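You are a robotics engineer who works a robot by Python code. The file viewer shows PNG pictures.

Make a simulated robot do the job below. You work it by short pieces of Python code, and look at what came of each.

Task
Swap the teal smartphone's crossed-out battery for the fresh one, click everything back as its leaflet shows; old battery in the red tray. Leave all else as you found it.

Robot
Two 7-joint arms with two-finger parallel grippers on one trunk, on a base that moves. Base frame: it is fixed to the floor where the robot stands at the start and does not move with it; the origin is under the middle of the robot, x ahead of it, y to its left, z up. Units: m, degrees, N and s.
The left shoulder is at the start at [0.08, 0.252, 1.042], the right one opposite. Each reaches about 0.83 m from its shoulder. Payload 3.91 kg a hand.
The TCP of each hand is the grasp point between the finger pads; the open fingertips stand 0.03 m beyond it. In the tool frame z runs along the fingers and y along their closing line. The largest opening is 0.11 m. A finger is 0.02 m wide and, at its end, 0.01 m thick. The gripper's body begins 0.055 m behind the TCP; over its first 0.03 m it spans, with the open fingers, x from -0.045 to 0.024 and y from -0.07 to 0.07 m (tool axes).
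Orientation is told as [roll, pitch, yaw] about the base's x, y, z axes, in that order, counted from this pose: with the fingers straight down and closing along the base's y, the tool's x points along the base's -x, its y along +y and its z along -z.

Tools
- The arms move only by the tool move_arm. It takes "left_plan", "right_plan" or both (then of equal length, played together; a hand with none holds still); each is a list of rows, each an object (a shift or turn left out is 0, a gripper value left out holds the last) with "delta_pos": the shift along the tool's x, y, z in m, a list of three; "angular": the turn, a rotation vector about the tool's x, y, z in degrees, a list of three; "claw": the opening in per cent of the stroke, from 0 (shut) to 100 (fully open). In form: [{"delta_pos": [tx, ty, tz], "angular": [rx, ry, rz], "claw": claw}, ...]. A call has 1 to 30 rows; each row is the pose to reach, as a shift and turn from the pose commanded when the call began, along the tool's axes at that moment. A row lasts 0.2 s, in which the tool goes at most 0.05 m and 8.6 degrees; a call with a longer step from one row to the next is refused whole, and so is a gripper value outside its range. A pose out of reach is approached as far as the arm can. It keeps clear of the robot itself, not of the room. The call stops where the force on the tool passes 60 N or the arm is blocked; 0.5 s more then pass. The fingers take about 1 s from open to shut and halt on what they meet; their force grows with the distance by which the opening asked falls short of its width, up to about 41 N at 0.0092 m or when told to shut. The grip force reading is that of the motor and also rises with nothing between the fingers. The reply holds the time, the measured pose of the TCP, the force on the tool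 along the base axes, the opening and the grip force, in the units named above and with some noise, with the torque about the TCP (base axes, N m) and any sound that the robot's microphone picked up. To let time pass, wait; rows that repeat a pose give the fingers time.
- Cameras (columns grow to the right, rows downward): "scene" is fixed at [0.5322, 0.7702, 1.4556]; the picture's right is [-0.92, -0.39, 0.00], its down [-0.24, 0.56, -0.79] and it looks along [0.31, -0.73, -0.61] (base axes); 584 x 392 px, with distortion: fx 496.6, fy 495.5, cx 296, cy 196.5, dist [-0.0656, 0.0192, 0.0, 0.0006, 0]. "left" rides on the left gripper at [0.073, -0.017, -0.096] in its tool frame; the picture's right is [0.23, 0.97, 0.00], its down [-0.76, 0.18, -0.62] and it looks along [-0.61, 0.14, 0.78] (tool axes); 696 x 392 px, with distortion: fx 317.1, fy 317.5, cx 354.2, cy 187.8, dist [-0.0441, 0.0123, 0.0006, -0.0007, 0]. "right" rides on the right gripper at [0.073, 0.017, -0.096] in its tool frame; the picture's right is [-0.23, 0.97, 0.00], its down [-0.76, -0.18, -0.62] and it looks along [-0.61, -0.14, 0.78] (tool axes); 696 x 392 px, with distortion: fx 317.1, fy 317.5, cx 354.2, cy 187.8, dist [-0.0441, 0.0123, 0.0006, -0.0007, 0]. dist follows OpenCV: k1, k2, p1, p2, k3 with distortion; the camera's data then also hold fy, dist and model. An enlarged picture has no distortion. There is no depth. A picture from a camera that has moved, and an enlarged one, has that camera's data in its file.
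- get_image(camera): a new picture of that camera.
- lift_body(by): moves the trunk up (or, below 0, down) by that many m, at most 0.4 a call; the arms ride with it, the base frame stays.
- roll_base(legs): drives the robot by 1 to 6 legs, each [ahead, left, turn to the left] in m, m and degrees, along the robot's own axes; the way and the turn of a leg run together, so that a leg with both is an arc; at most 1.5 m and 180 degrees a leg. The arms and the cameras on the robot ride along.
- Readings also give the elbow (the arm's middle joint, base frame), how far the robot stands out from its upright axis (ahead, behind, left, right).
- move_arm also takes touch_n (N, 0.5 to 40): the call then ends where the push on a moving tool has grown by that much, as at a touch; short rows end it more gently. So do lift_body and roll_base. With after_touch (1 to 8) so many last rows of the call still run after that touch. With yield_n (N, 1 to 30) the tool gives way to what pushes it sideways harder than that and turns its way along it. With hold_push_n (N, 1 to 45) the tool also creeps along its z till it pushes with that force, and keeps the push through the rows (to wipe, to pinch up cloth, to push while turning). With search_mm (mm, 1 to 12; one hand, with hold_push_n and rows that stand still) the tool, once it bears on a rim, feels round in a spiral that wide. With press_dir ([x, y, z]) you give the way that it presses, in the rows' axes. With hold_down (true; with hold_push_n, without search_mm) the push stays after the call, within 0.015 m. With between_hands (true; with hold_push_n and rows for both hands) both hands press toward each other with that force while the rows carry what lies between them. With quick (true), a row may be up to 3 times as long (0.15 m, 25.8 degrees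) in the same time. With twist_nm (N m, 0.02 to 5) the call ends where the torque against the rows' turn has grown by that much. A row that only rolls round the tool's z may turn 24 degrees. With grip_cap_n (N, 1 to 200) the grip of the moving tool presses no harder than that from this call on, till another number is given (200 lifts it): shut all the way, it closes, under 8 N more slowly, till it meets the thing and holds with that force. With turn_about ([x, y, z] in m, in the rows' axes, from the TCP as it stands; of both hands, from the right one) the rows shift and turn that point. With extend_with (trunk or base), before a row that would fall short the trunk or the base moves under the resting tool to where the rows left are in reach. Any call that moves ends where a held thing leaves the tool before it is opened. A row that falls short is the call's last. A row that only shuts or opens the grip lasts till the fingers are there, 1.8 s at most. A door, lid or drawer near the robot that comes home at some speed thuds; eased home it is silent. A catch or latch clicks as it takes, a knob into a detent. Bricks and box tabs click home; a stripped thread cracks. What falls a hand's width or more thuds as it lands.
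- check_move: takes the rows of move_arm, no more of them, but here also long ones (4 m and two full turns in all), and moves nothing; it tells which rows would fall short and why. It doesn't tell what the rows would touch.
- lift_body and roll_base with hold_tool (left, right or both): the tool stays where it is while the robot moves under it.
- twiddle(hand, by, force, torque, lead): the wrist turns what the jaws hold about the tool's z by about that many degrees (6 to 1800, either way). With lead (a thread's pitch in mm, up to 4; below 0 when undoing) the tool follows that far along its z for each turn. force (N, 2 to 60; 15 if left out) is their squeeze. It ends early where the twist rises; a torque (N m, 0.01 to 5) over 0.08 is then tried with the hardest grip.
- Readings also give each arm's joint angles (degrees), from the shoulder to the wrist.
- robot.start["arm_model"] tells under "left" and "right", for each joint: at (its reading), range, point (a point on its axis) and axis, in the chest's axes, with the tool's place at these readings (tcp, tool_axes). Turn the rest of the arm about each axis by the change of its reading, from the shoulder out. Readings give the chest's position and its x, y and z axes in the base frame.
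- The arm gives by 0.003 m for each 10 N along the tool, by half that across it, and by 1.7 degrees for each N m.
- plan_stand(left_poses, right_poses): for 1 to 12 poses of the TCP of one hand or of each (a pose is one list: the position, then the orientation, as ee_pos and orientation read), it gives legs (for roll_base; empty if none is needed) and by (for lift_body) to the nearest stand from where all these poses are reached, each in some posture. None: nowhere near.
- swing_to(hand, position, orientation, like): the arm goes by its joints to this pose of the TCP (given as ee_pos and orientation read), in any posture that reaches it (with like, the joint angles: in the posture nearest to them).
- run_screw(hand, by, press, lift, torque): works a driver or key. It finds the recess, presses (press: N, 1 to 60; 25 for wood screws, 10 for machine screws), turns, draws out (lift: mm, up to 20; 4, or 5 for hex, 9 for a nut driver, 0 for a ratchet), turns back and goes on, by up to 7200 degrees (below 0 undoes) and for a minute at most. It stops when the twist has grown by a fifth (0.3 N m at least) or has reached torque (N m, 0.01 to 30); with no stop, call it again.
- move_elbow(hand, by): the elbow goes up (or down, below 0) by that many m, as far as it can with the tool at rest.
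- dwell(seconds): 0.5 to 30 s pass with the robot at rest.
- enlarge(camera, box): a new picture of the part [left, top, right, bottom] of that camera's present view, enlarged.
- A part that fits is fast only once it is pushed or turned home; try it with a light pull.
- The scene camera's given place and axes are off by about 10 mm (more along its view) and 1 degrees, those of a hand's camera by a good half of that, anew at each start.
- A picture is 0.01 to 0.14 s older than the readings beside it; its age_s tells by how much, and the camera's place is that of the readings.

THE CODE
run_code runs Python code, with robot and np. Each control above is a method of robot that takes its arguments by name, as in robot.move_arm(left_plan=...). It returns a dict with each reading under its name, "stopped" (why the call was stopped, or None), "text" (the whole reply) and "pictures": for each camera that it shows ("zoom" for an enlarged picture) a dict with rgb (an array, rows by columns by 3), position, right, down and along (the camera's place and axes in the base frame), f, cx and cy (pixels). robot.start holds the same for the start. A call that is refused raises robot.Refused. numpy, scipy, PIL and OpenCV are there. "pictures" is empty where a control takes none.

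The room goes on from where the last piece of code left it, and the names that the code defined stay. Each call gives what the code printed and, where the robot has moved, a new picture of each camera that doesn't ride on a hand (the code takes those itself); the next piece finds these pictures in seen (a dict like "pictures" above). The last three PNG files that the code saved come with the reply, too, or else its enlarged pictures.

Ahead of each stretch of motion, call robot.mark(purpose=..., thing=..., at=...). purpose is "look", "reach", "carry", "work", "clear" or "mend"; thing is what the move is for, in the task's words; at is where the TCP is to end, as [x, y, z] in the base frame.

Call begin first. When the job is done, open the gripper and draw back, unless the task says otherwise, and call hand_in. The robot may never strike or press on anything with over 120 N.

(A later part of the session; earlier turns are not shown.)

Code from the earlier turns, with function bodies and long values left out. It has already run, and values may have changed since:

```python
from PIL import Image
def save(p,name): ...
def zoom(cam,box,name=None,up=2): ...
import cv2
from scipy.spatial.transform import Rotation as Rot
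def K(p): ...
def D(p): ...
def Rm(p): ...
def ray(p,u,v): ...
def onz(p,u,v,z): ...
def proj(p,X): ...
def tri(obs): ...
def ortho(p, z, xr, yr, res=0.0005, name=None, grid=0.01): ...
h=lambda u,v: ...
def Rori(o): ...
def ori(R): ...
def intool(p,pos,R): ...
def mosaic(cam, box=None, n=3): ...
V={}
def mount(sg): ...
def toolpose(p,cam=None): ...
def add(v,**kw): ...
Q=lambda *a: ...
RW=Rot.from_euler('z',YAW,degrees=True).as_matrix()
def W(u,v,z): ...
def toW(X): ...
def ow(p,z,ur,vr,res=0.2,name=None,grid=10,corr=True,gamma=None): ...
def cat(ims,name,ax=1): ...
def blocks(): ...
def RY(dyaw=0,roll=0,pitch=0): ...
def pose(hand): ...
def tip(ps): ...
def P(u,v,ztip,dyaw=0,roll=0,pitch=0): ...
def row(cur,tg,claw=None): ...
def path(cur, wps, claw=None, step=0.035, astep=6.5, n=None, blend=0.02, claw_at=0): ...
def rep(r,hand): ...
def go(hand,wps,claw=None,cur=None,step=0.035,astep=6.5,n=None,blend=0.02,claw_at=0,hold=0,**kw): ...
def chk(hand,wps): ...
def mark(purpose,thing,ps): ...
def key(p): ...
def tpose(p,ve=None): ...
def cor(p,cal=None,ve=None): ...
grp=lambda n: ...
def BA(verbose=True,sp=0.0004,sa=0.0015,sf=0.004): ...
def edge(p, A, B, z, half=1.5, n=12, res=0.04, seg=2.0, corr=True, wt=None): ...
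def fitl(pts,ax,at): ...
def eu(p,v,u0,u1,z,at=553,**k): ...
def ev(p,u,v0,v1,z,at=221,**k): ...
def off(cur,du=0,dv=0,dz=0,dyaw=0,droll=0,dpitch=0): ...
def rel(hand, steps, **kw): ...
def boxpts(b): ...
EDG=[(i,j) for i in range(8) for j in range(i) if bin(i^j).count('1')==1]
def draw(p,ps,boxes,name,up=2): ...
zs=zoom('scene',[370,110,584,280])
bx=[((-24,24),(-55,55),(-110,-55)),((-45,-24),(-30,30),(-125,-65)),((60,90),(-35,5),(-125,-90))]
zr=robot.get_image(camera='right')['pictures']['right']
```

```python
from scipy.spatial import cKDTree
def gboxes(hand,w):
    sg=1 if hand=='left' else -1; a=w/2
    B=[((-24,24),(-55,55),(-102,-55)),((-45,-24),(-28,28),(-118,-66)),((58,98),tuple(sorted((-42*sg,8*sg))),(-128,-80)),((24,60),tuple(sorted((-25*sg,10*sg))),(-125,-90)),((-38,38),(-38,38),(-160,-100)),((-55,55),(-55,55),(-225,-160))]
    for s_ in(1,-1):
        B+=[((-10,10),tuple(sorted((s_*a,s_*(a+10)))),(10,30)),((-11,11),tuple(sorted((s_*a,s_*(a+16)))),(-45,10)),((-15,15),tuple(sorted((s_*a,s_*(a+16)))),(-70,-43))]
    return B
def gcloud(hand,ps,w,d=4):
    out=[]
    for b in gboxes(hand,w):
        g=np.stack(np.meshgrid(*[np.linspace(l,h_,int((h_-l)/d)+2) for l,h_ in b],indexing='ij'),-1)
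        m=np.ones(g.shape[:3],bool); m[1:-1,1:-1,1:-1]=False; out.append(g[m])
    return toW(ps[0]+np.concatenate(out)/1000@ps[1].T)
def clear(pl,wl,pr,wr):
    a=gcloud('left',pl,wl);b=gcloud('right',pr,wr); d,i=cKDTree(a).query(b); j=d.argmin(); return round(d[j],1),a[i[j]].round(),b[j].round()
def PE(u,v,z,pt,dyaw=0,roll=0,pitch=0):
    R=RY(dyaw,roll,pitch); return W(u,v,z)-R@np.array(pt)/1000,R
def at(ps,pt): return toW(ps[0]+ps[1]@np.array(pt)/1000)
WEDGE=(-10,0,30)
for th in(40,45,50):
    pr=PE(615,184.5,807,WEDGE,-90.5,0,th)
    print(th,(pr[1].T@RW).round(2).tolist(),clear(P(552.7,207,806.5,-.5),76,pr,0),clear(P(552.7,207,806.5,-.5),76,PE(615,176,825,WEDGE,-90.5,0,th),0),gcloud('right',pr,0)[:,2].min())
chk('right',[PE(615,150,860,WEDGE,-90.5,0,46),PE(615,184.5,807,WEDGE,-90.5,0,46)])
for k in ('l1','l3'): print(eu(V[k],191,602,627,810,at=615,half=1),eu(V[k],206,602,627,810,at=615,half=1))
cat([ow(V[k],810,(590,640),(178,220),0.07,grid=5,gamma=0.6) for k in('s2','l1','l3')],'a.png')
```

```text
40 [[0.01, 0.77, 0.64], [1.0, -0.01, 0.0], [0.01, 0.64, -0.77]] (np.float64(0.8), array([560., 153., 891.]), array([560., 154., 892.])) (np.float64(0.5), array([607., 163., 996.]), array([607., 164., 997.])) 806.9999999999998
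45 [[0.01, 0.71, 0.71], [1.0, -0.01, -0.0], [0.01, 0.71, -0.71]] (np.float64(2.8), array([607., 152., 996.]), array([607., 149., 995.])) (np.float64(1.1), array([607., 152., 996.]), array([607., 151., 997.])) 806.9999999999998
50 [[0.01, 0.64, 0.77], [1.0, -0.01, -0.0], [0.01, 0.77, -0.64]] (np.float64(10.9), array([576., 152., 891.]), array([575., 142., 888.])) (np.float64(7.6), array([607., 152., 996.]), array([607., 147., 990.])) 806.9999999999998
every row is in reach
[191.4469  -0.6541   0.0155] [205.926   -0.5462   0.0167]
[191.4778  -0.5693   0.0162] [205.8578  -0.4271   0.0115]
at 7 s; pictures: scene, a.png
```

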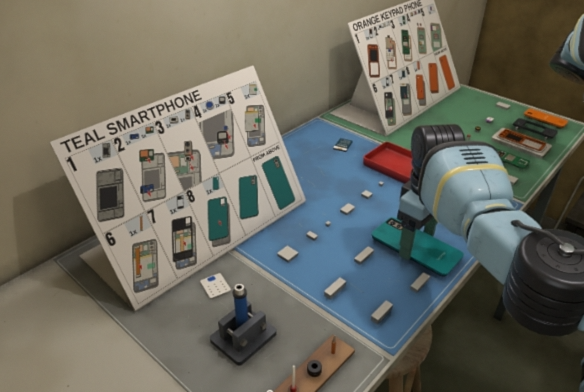

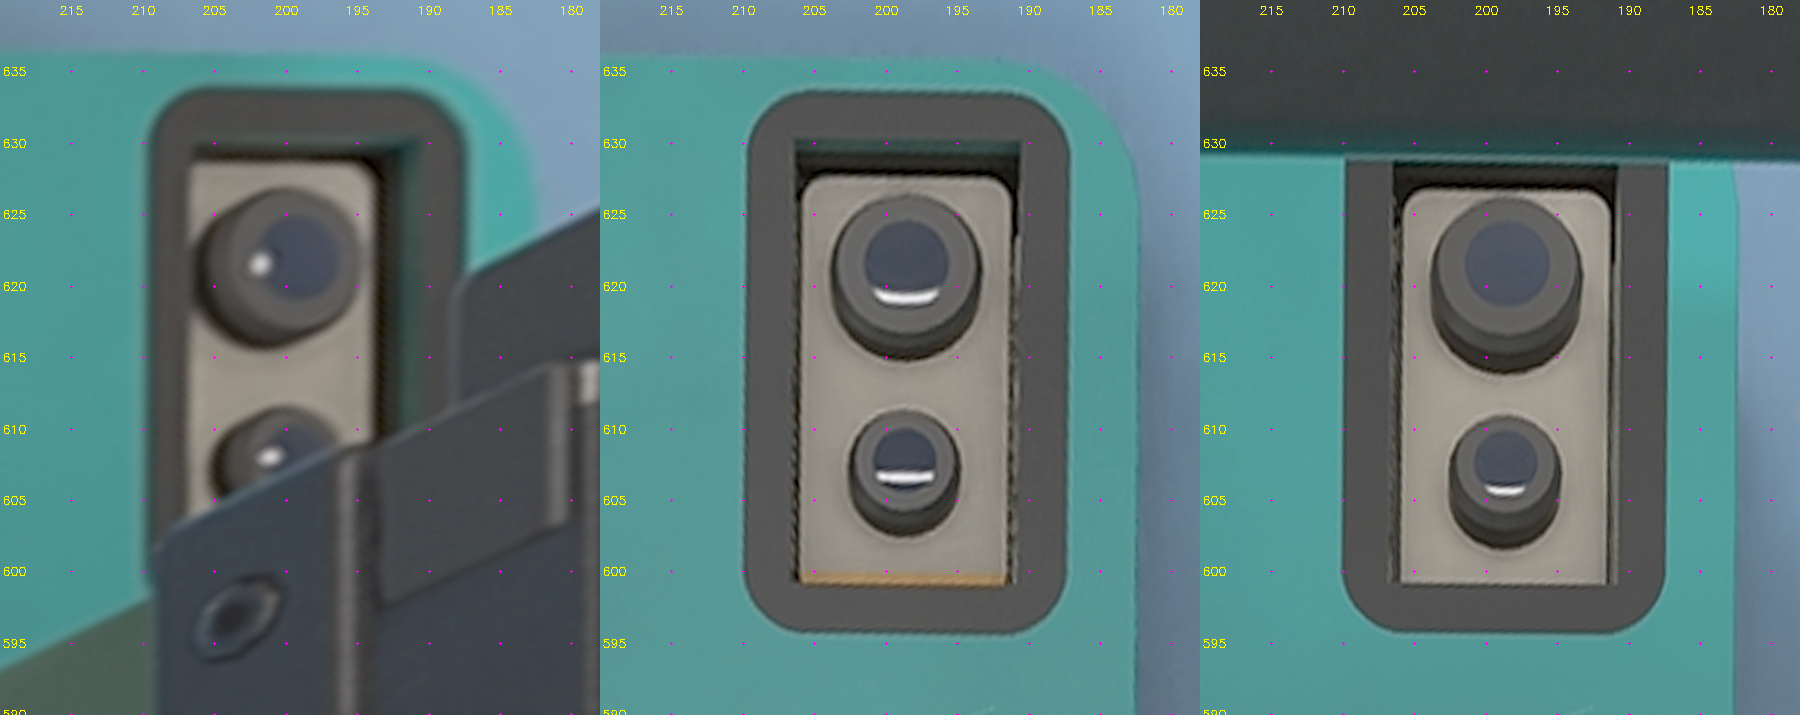

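```python
mark('carry','teal smartphone',off(pose('left'),0,-14,-5.5))
r=rel('left',[(0,-4,0),(0,-10,-0.5),(0,-14,-2),(0,-14,-4),(0,-14,-5.3)])
def rows2poses(cur,rows): return [(cur[0]+cur[1]@np.array(q['delta_pos']),cur[1]@Rot.from_rotvec(q['angular'],degrees=True).as_matrix()) for q in rows]
def preview(hand,wps,w,wo,**k):
    cur=pose(hand); oth=pose('left' if hand=='right' else 'right'); ps=rows2poses(cur,path(cur,wps,**k))
    print('rows',len(ps),'clear',[float((clear(p,w,oth,wo) if hand=='left' else clear(oth,wo,p,w))[0]) for p in ps],'low',[int(gcloud(hand,p,w,10)[:,2].min()) for p in ps])
wps=[PE(590,90,880,WEDGE,-75,0,42),PE(615,165,828,WEDGE,-90.5,0,50)]
preview('right',wps,0,76,astep=7.5,blend=0.05)
chk('right',wps)
```

```text
left t 8.3 tip [551.1  206.77 807.44] ori [-0.02  0.12 -0.6 ] | read [550.8 206.3 806.9] F [ 0.6 -0.4 -1.8] M [ 0.02 -0.    0.  ] w 0.0763 g 16.0 stop None
    {"left joints allow a turn about the tool's z of": [30.0, -310.0]}
rows 18 clear [174.1, 158.1, 139.0, 124.1, 114.5, 106.9, 95.6, 89.5, 73.6, 61.5, 54.9, 50.0, 45.6, 40.6, 31.9, 19.8, 12.5, 13.0] low [989, 982, 973, 964, 955, 947, 938, 930, 922, 914, 906, 898, 890, 879, 865, 845, 832, 827]
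every row is in reach
at 8 s; pictures: scene
```

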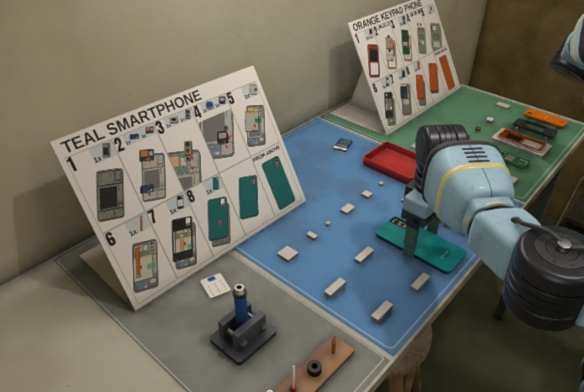

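```python
mark('reach',"teal smartphone's body, through the camera window",PE(615,185.5,809,WEDGE,-90.5,0,50))
cr=pose('right'); cl=pose('left')
rr=path(cr,wps,claw=0,astep=7.5,blend=0.05)
lr=[row(cl,off(cl,0,0,-1.3*min(1,(i+1)/4))) for i in range(len(rr))]
r=robot.move_arm(left_plan=lr,right_plan=rr); rep(r,'left'); pr=rep(r,'right'); print(at(pr,WEDGE)); print(r['right_joint angles'],r['right_elbow'])
V['r2']=mosaic('right',[100,0,620,300],3); save(V['r2'],'a.png')
zs=zoom('scene',[340,140,470,280],'b.png'); zs['cam']='scene'
V['l5']=mosaic('left',[100,0,600,300],3); save(V['l5'],'c.png')
```

```text
left t 12.4 tip [552.81 207.74 806.49] ori [-0.08 -0.01 -0.6 ] | read [551.9 207.8 807.4] F [ 0.7  0.9 -0.2] M [-0.    0.01  0.01] w 0.0763 g 16.4 stop None
    {"left joints allow a turn about the tool's z of": [30.0, -310.0], "right joints allow a turn about the tool's z of": [200.0, -140.0]}
right t 12.4 tip [613.25 170.57 836.72] ori [  0.09  49.95 -90.4 ] | read [613.4 170.4 835.4] F [-0.1 -0.1  0.3] M [-0.04 -0.   -0.03] w 0.0001 g 32.2 stop None
    {"left joints allow a turn about the tool's z of": [30.0, -310.0], "right joints allow a turn about the tool's z of": [200.0, -140.0]}
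[613.2052 164.1389 829.0691]
[104.2, 33.0, -71.8, 86.5, -85.7, 50.0, -27.7] [0.361, -0.411, 0.9517]
at 12 s; pictures: scene, a.png, b.png, c.png
```

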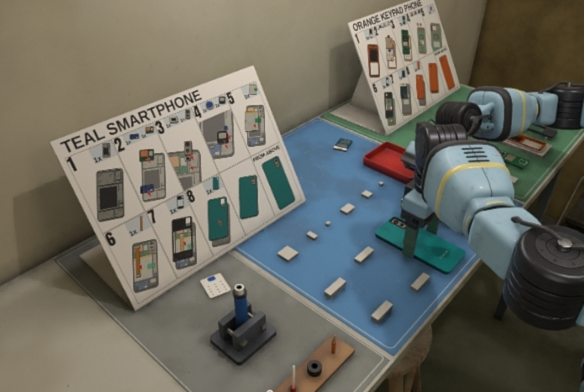

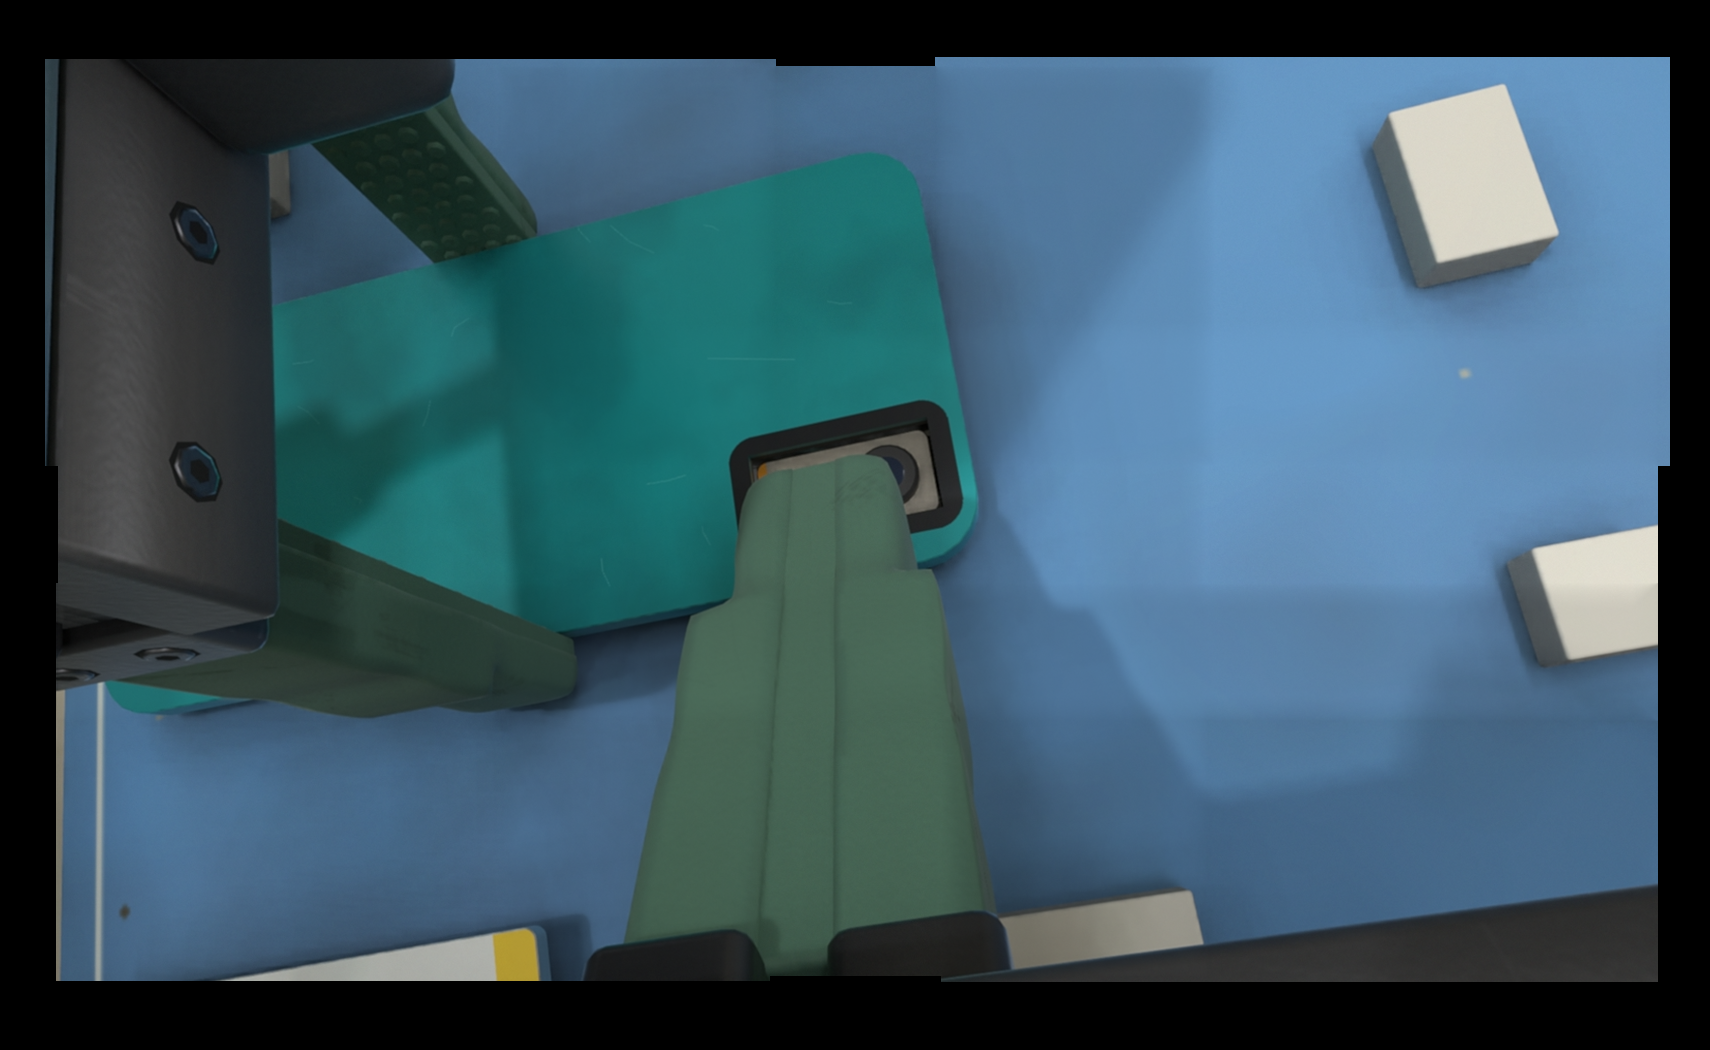

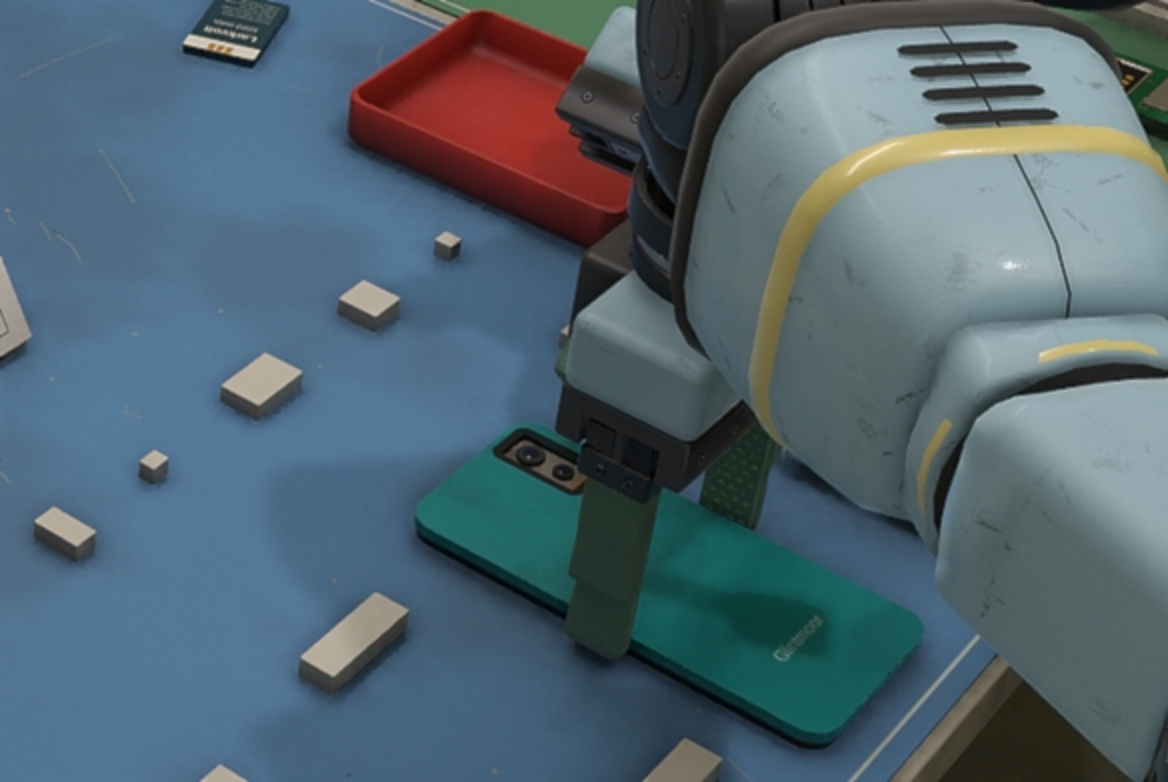

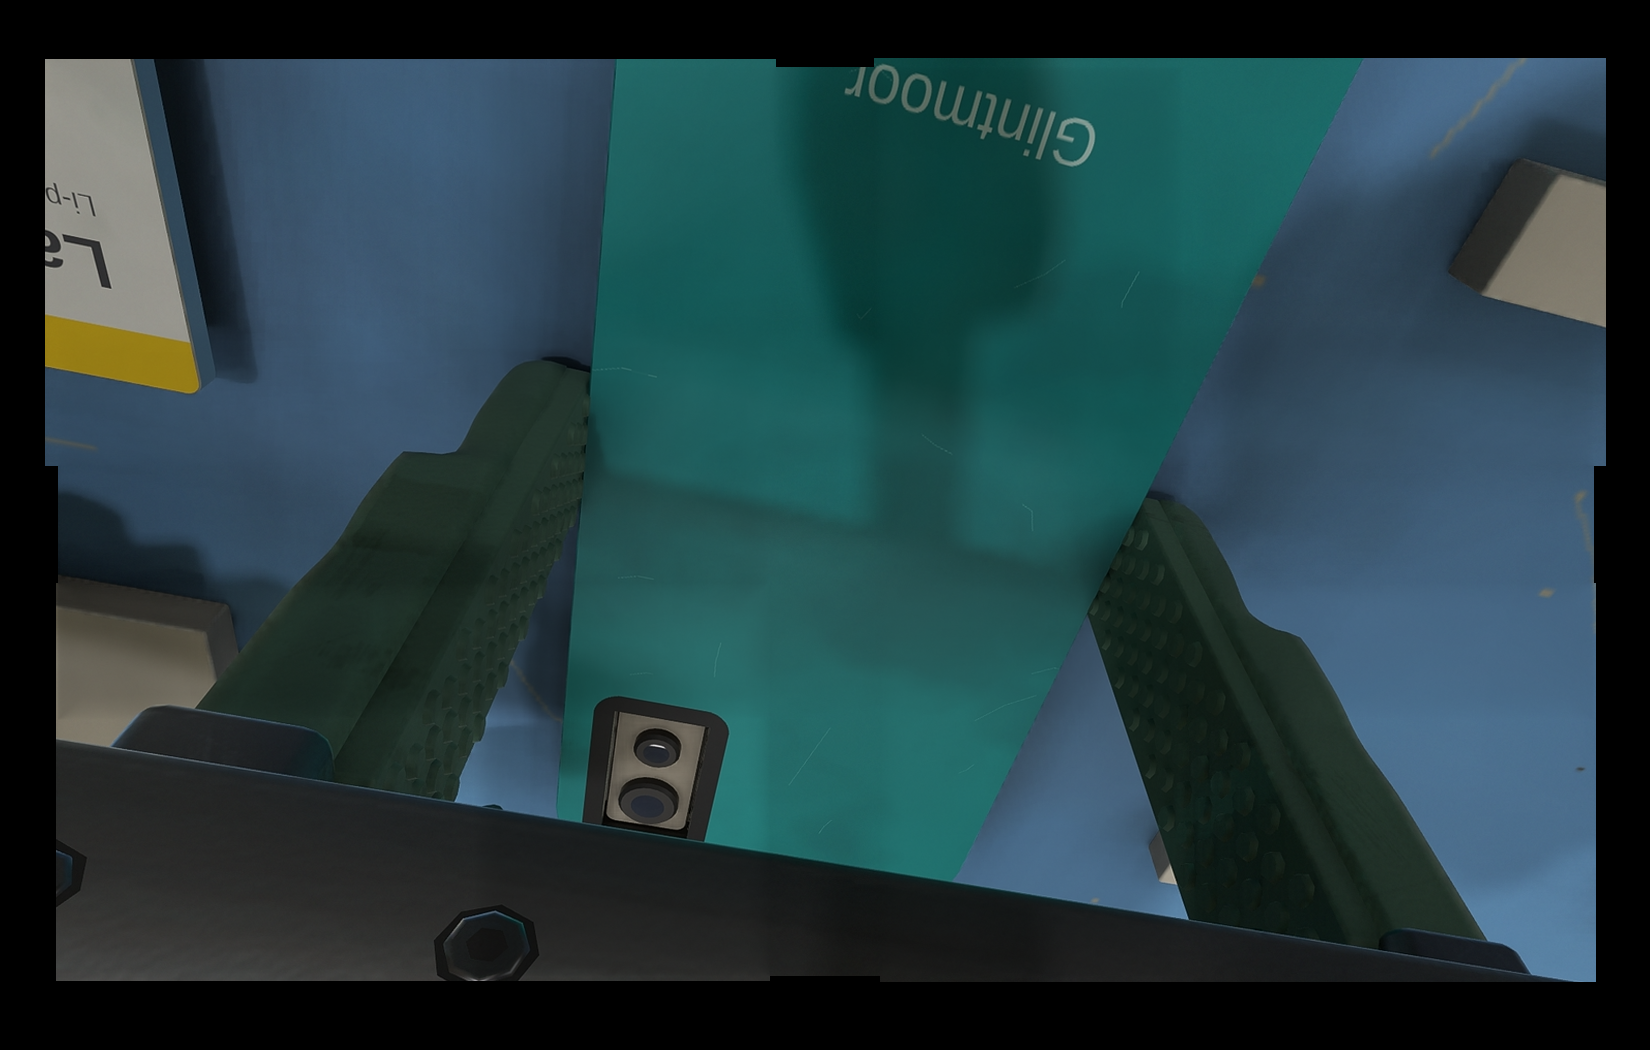

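```python
add('r2',d1=(124,911),d9=(1465,373),Big=dict(FL=(1191,891)),S=dict(NL=(1532,549),NR=(1570,659)),M=dict(NL=(1389,113),FL=(1505,84),FR=(1559,233),NR=(1436,264)))
add('s0',M=Q((590,491),(624,508),(585,536),(551,519)))
BA(sp=0.0007,sa=0.0015)
p=V['r2']
for z in(809,810,811): print(z,eu(p,169.5,568,590,z,half=2),eu(p,246,570,622,z,half=2),ev(p,636,180,235,z,half=2))
print(at(tpose(p),WEDGE))
cat([ow(V[k],810,(590,640),(160,210),0.07,grid=5,gamma=0.6) for k in('r2','l5')],'a.png')
```

```text
{'scene': array([-0.0065,  0.0049,  0.0033,  0.011 ,  0.003 , -0.0128, -0.0001]), 'left': array([-0.0026,  0.0017,  0.0084,  0.0067, -0.0017, -0.0096, -0.0018]), 'right': array([ 0.0009, -0.004 ,  0.0135,  0.0007, -0.0015,  0.0048,  0.0003])} [0.0096 0.0006 0.0297]
{'A1': 810.1, 'A2': 809.8, 'B1': 812.9, 'B2': 813.4, 'Big': 808.6, 'F1': 810.8, 'F2': 810.7, 'G1': 808.7, 'M': 809.3, 'S': 809.0, 'T': 808.9, 'd': 801.5}
sd [0.0023 0.002  0.004  0.002  0.0023 0.0015 0.0037 0.0003 0.0005 0.0009 0.0023 0.0018 0.001  0.0031 0.0003 0.0005 0.0008 0.0022 0.002  0.0011 0.0031
 0.0001 0.0002 0.0005 0.0008 0.0008 0.0008 0.0009 0.0008 0.0009 0.0009 0.0011 0.0009 0.0009 0.0009 0.0008]
left [-0.12 -0.78  0.6 ] [ 0.   -0.01 -0.04]
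left [-0.11  0.49  0.07] [-0.02  0.06 -0.02]
left [-1.1   0.39 -0.19] [ 0.03 -0.02  0.04]
right [ 0.05  0.23 -0.02] [-0.02 -0.01  0.01]
right [ 1.55 -0.49 -0.37] [-0.   -0.01 -0.03]
l0 27 rms 0.72 [('A2_NR', array([-3. , -0.7])), ('A2_NL', array([-0.4,  2.8]))]
l1 16 rms 0.56 []
l2 9 rms 0.39 []
r0 29 rms 0.56 []
r2 9 rms 0.24 []
s0 53 rms 0.67 [('G1_NL', array([0.5, 2.1]))]
fing 14 rms 0.83 [(np.int64(12), array([-2.5, -1.8]))]
809 [169.633   -0.7121   0.0303] [247.9154  -0.0567   0.013 ] [636.4534  -0.6355   0.0136]
810 [169.319   -0.6102   0.0894] [247.8242  -0.4584   0.0158] [636.4211  -0.6301   0.0176]
811 [169.0418  -0.6129   0.1023] [247.0225  -0.4425   0.0183] [636.3942  -0.6314   0.0194]
[614.7751 163.6518 828.7017]
at 12 s; pictures: a.png
```

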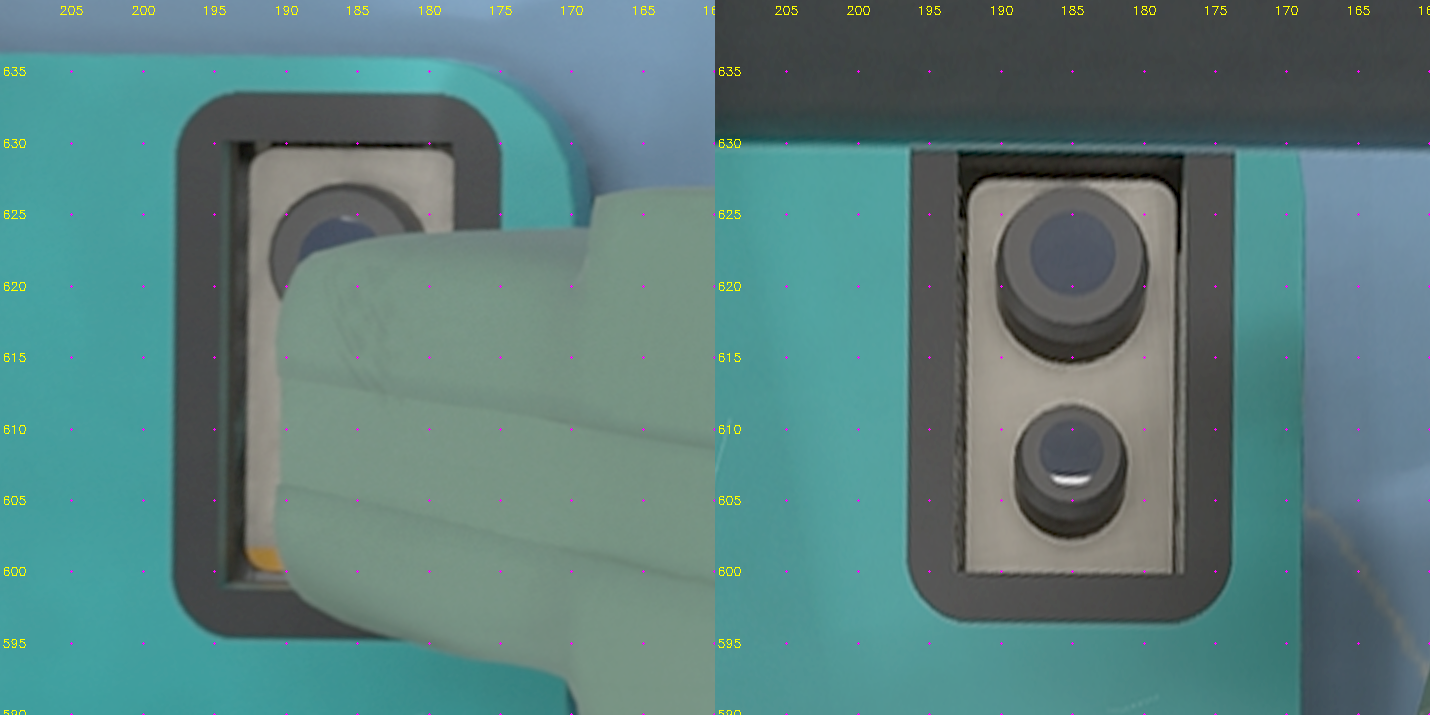

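```python
r=rel('right',[(0,6,-2),(0,15,-6),(0,21,-11),(0,23,-15.5)])
V['r3']=mosaic('right',[100,0,620,300],3)
V['l6']=mosaic('left',[200,150,430,280],4); save(V['l6'],'b.png')
zs=zoom('scene',[380,195,425,230],'c.png'); zs['cam']='scene'
print(at(toolpose(V['r3']),WEDGE)); p=V['r3']
for z in(811.2,): print(z,eu(p,169.5,568,590,z,half=2),eu(p,246,570,622,z,half=2),ev(p,636,180,235,z,half=2))
save(V['r3'],'a.png')
```

```text
right t 13.7 tip [615.55 193.8  819.72] ori [  0.16  49.95 -90.32] | read [615.  194.  819.2] F [-0.3  0.1  0.5] M [-0.    0.01 -0.01] w 0.0001 g 31.8 stop None
    {"right joints allow a turn about the tool's z of": [200.0, -140.0]}
[615.512  187.363  812.0601]
811.2 [169.1233  -0.4908   0.0143] [246.1445  -0.4588   0.0168] [635.4599  -0.5092   0.0156]
at 14 s; pictures: scene, b.png, c.png, a.png
```

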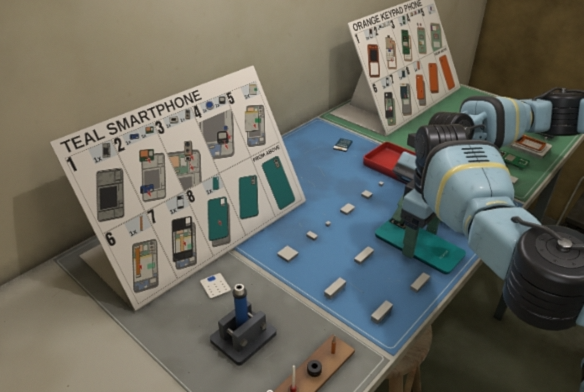

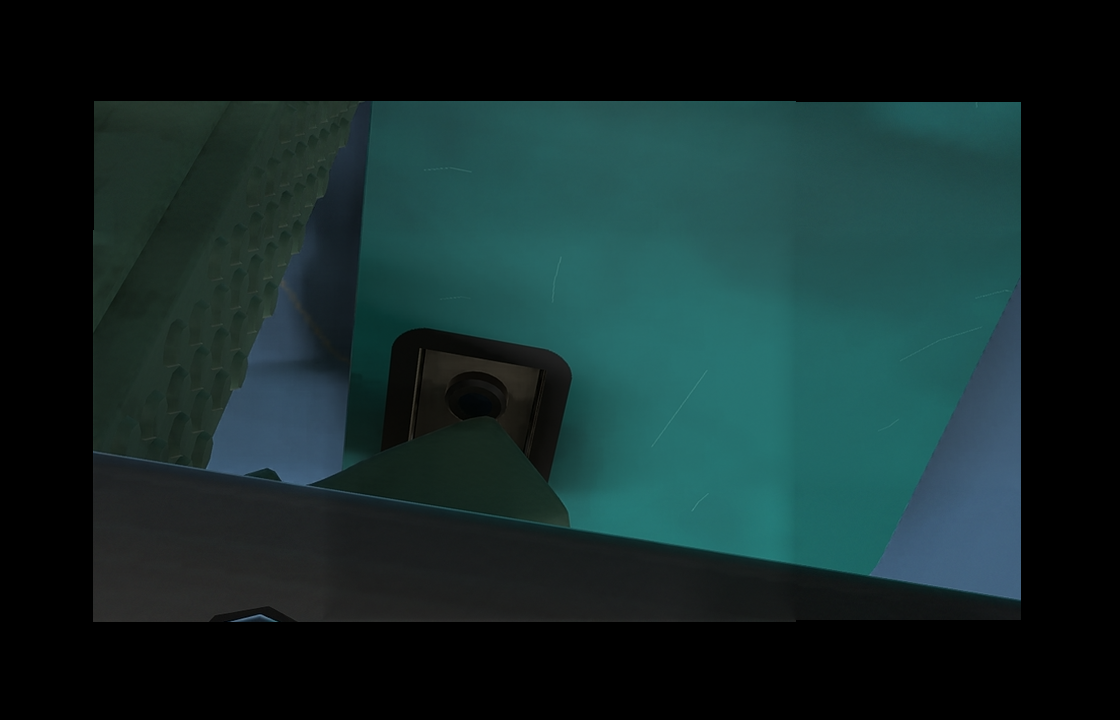

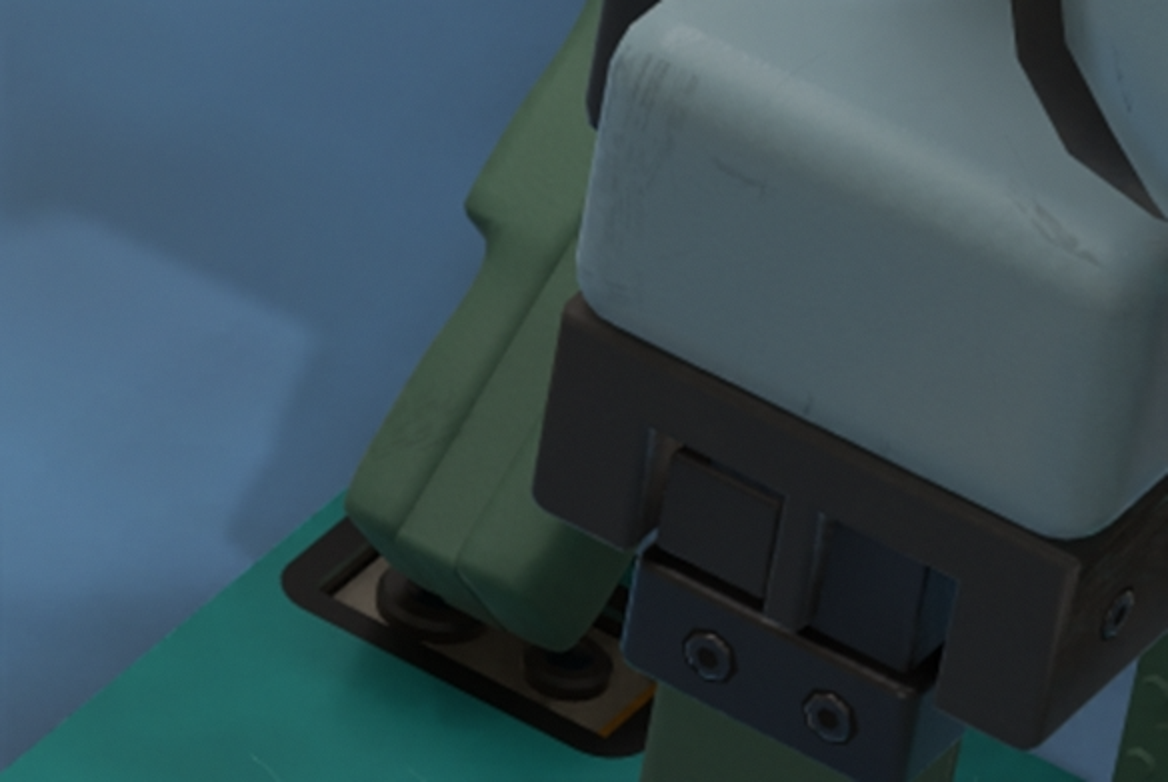

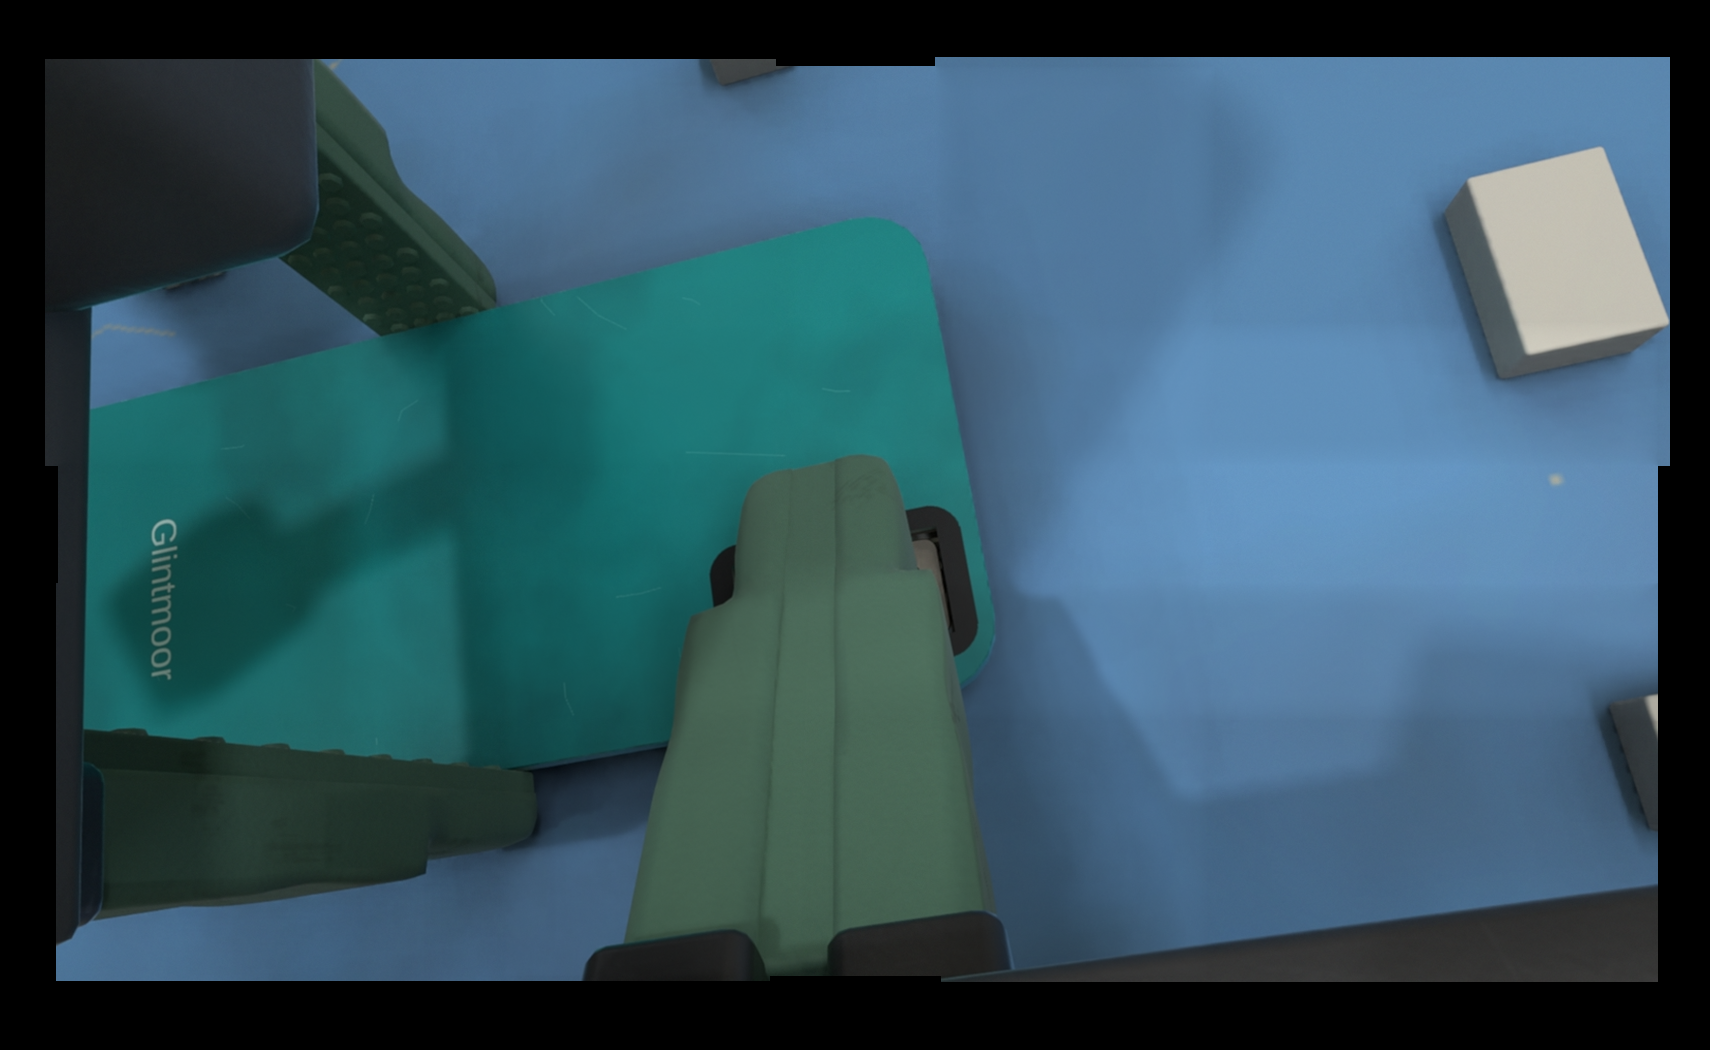

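```python
cr=pose('right')
mark('work',"teal smartphone's body (hold it down)",off(cr,-1,-1.2,-3))
dn=(cr[1].T@[0,0,-1]).tolist()
r=rel('right',[(-1,-1.2,-0.5)]+[(-1,-1.2,-1)]*3,hold_push_n=18,hold_down=True,press_dir=dn)
print(r['text'])
print(at(pose('right'),WEDGE))
V['l6']=mosaic('left',[200,150,430,280],4); Image.fromarray((255*(V['l6']['rgb']/255.)**0.6).astype(np.uint8)).save('b.png')
zs=zoom('scene',[380,195,425,230],'c.png'); zs['cam']='scene'
```

```text
right t 14.7 tip [614.02 193.67 817.12] ori [  0.92  51.12 -89.67] | read [614.4 193.8 817.1] F [-0.7 -0.7 18. ] M [ 0.27 -0.05 -0.01] w 0.0001 g 31.5 stop None
    {'left_mean force': [3.01, -0.97, -1.06], 'right_mean force': [-0.43, 0.31, 16.07], 'right_still pressing with': 18, "right joints allow a turn about the tool's z of": [200.0, -140.0]}
time: 14.7
left_ee_pos: [0.5893, 0.0209, 0.8373]
left_orientation: [0.1, 0.0, -19.2]
left_contact_force: [3.0, -0.4, -1.6]
left_mean force: [3.01, -0.97, -1.06]
left_moment: [0.08, 0.01, -0.02]
left_width: 0.0763
left_finger_force: 16.0
left_joint angles: [120.6, 9.0, -88.1, 69.7, -93.1, 90.5, -138.6]
left_elbow: [0.4133, 0.2717, 1.0262]
right_ee_pos: [0.6362, -0.0343, 0.8359]
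right_orientation: [1.0, 51.3, -108.4]
right_contact_force: [-0.9, -0.4, 18.0]
right_mean force: [-0.43, 0.31, 16.07]
right_still pressing with: 18
right_moment: [0.24, -0.13, -0.01]
right_width: 0.0001
right_finger_force: 31.5
right_joint angles: [102.5, 29.2, -72.2, 82.5, -86.9, 47.4, -29.5]
right_elbow: [0.3704, -0.3876, 0.9426]
right joints allow a turn about the tool's z of: [200.0, -140.0]
trunk travel left (down, up): [-0.303, 0.211]
robot x, y, heading: [-0.0034, -0.0008, 0.1]
stands out: [0.68, 0.316, 0.341, 0.466]
chest position: [0.0622, -0.0007, 1.052]
chest axes: [[0.8348, 0.0, -0.5505], [0.0, 1.0, 0.0001], [0.5505, -0.0001, 0.8348]]
[614.0546 187.3934 809.3351]
at 15 s; pictures: scene, b.png, c.png
```

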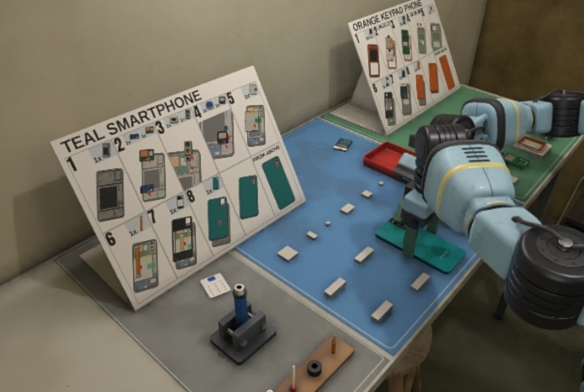

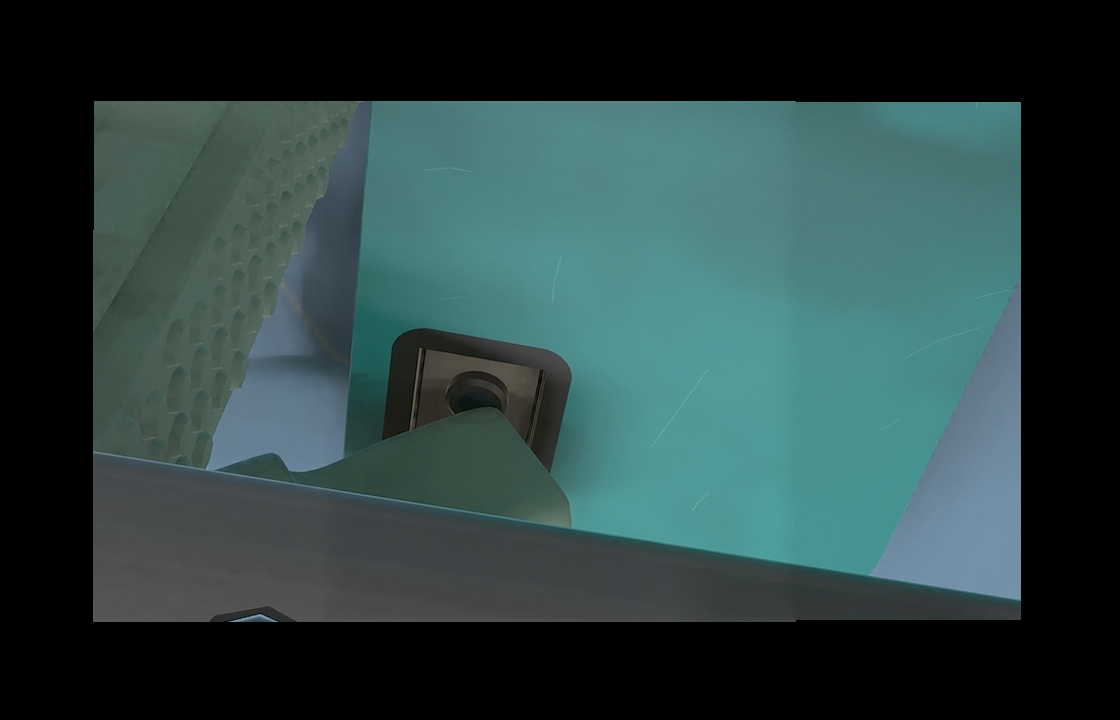

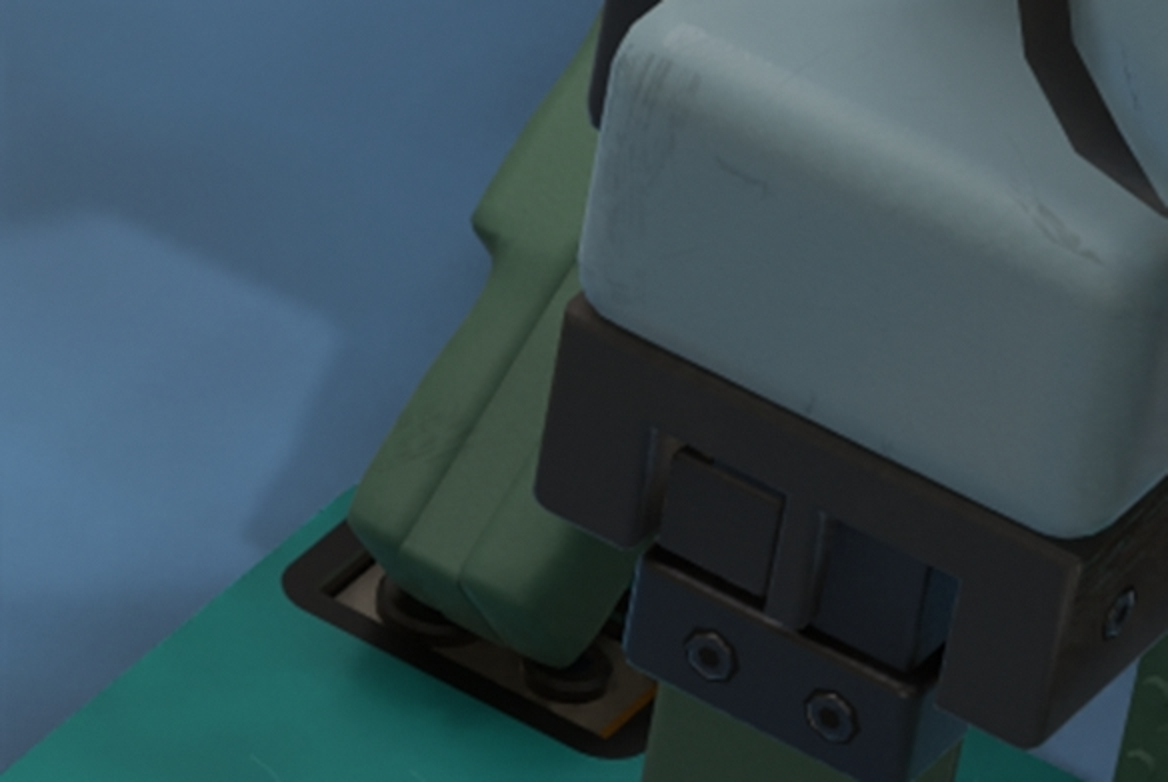

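```python
mark('work',"teal smartphone's back cover",off(pose('left'),0,0,4))
r=rel('left',[(0.5,0,0.5,0,0),(0.7,0,1.5),(0.7,0,2.5),(0.7,0,3.3),(0.7,0,4)],grip_cap_n=28); rep(r,'right')
V['l7']=mosaic('left',[100,0,600,300],3); save(V['l7'],'a.png')
zs=zoom('scene',[370,195,470,280],'c.png'); zs['cam']='scene'
```

```text
left t 16.4 tip [552.84 207.17 811.57] ori [ 0.2  -0.08 -0.66] | read [551.4 206.7 809.8] F [-0.2  0.3 -0.2] M [ 0.02  0.01 -0.04] w 0.0758 g 24.3 stop None
    {'right_still pressing with': 18, "left joints allow a turn about the tool's z of": [30.0, -310.0], 'heard': 'pop'}
right t 16.4 tip [613.82 193.81 817.16] ori [  0.99  51.17 -89.63] | read [614.1 193.9 817.1] F [-0.7  0.4 17.4] M [ 0.3  -0.02 -0.02] w 0.0001 g 31.5 stop None
    {'right_still pressing with': 18, "left joints allow a turn about the tool's z of": [30.0, -310.0], 'heard': 'pop'}
at 16 s; pictures: scene, a.png, c.png
```

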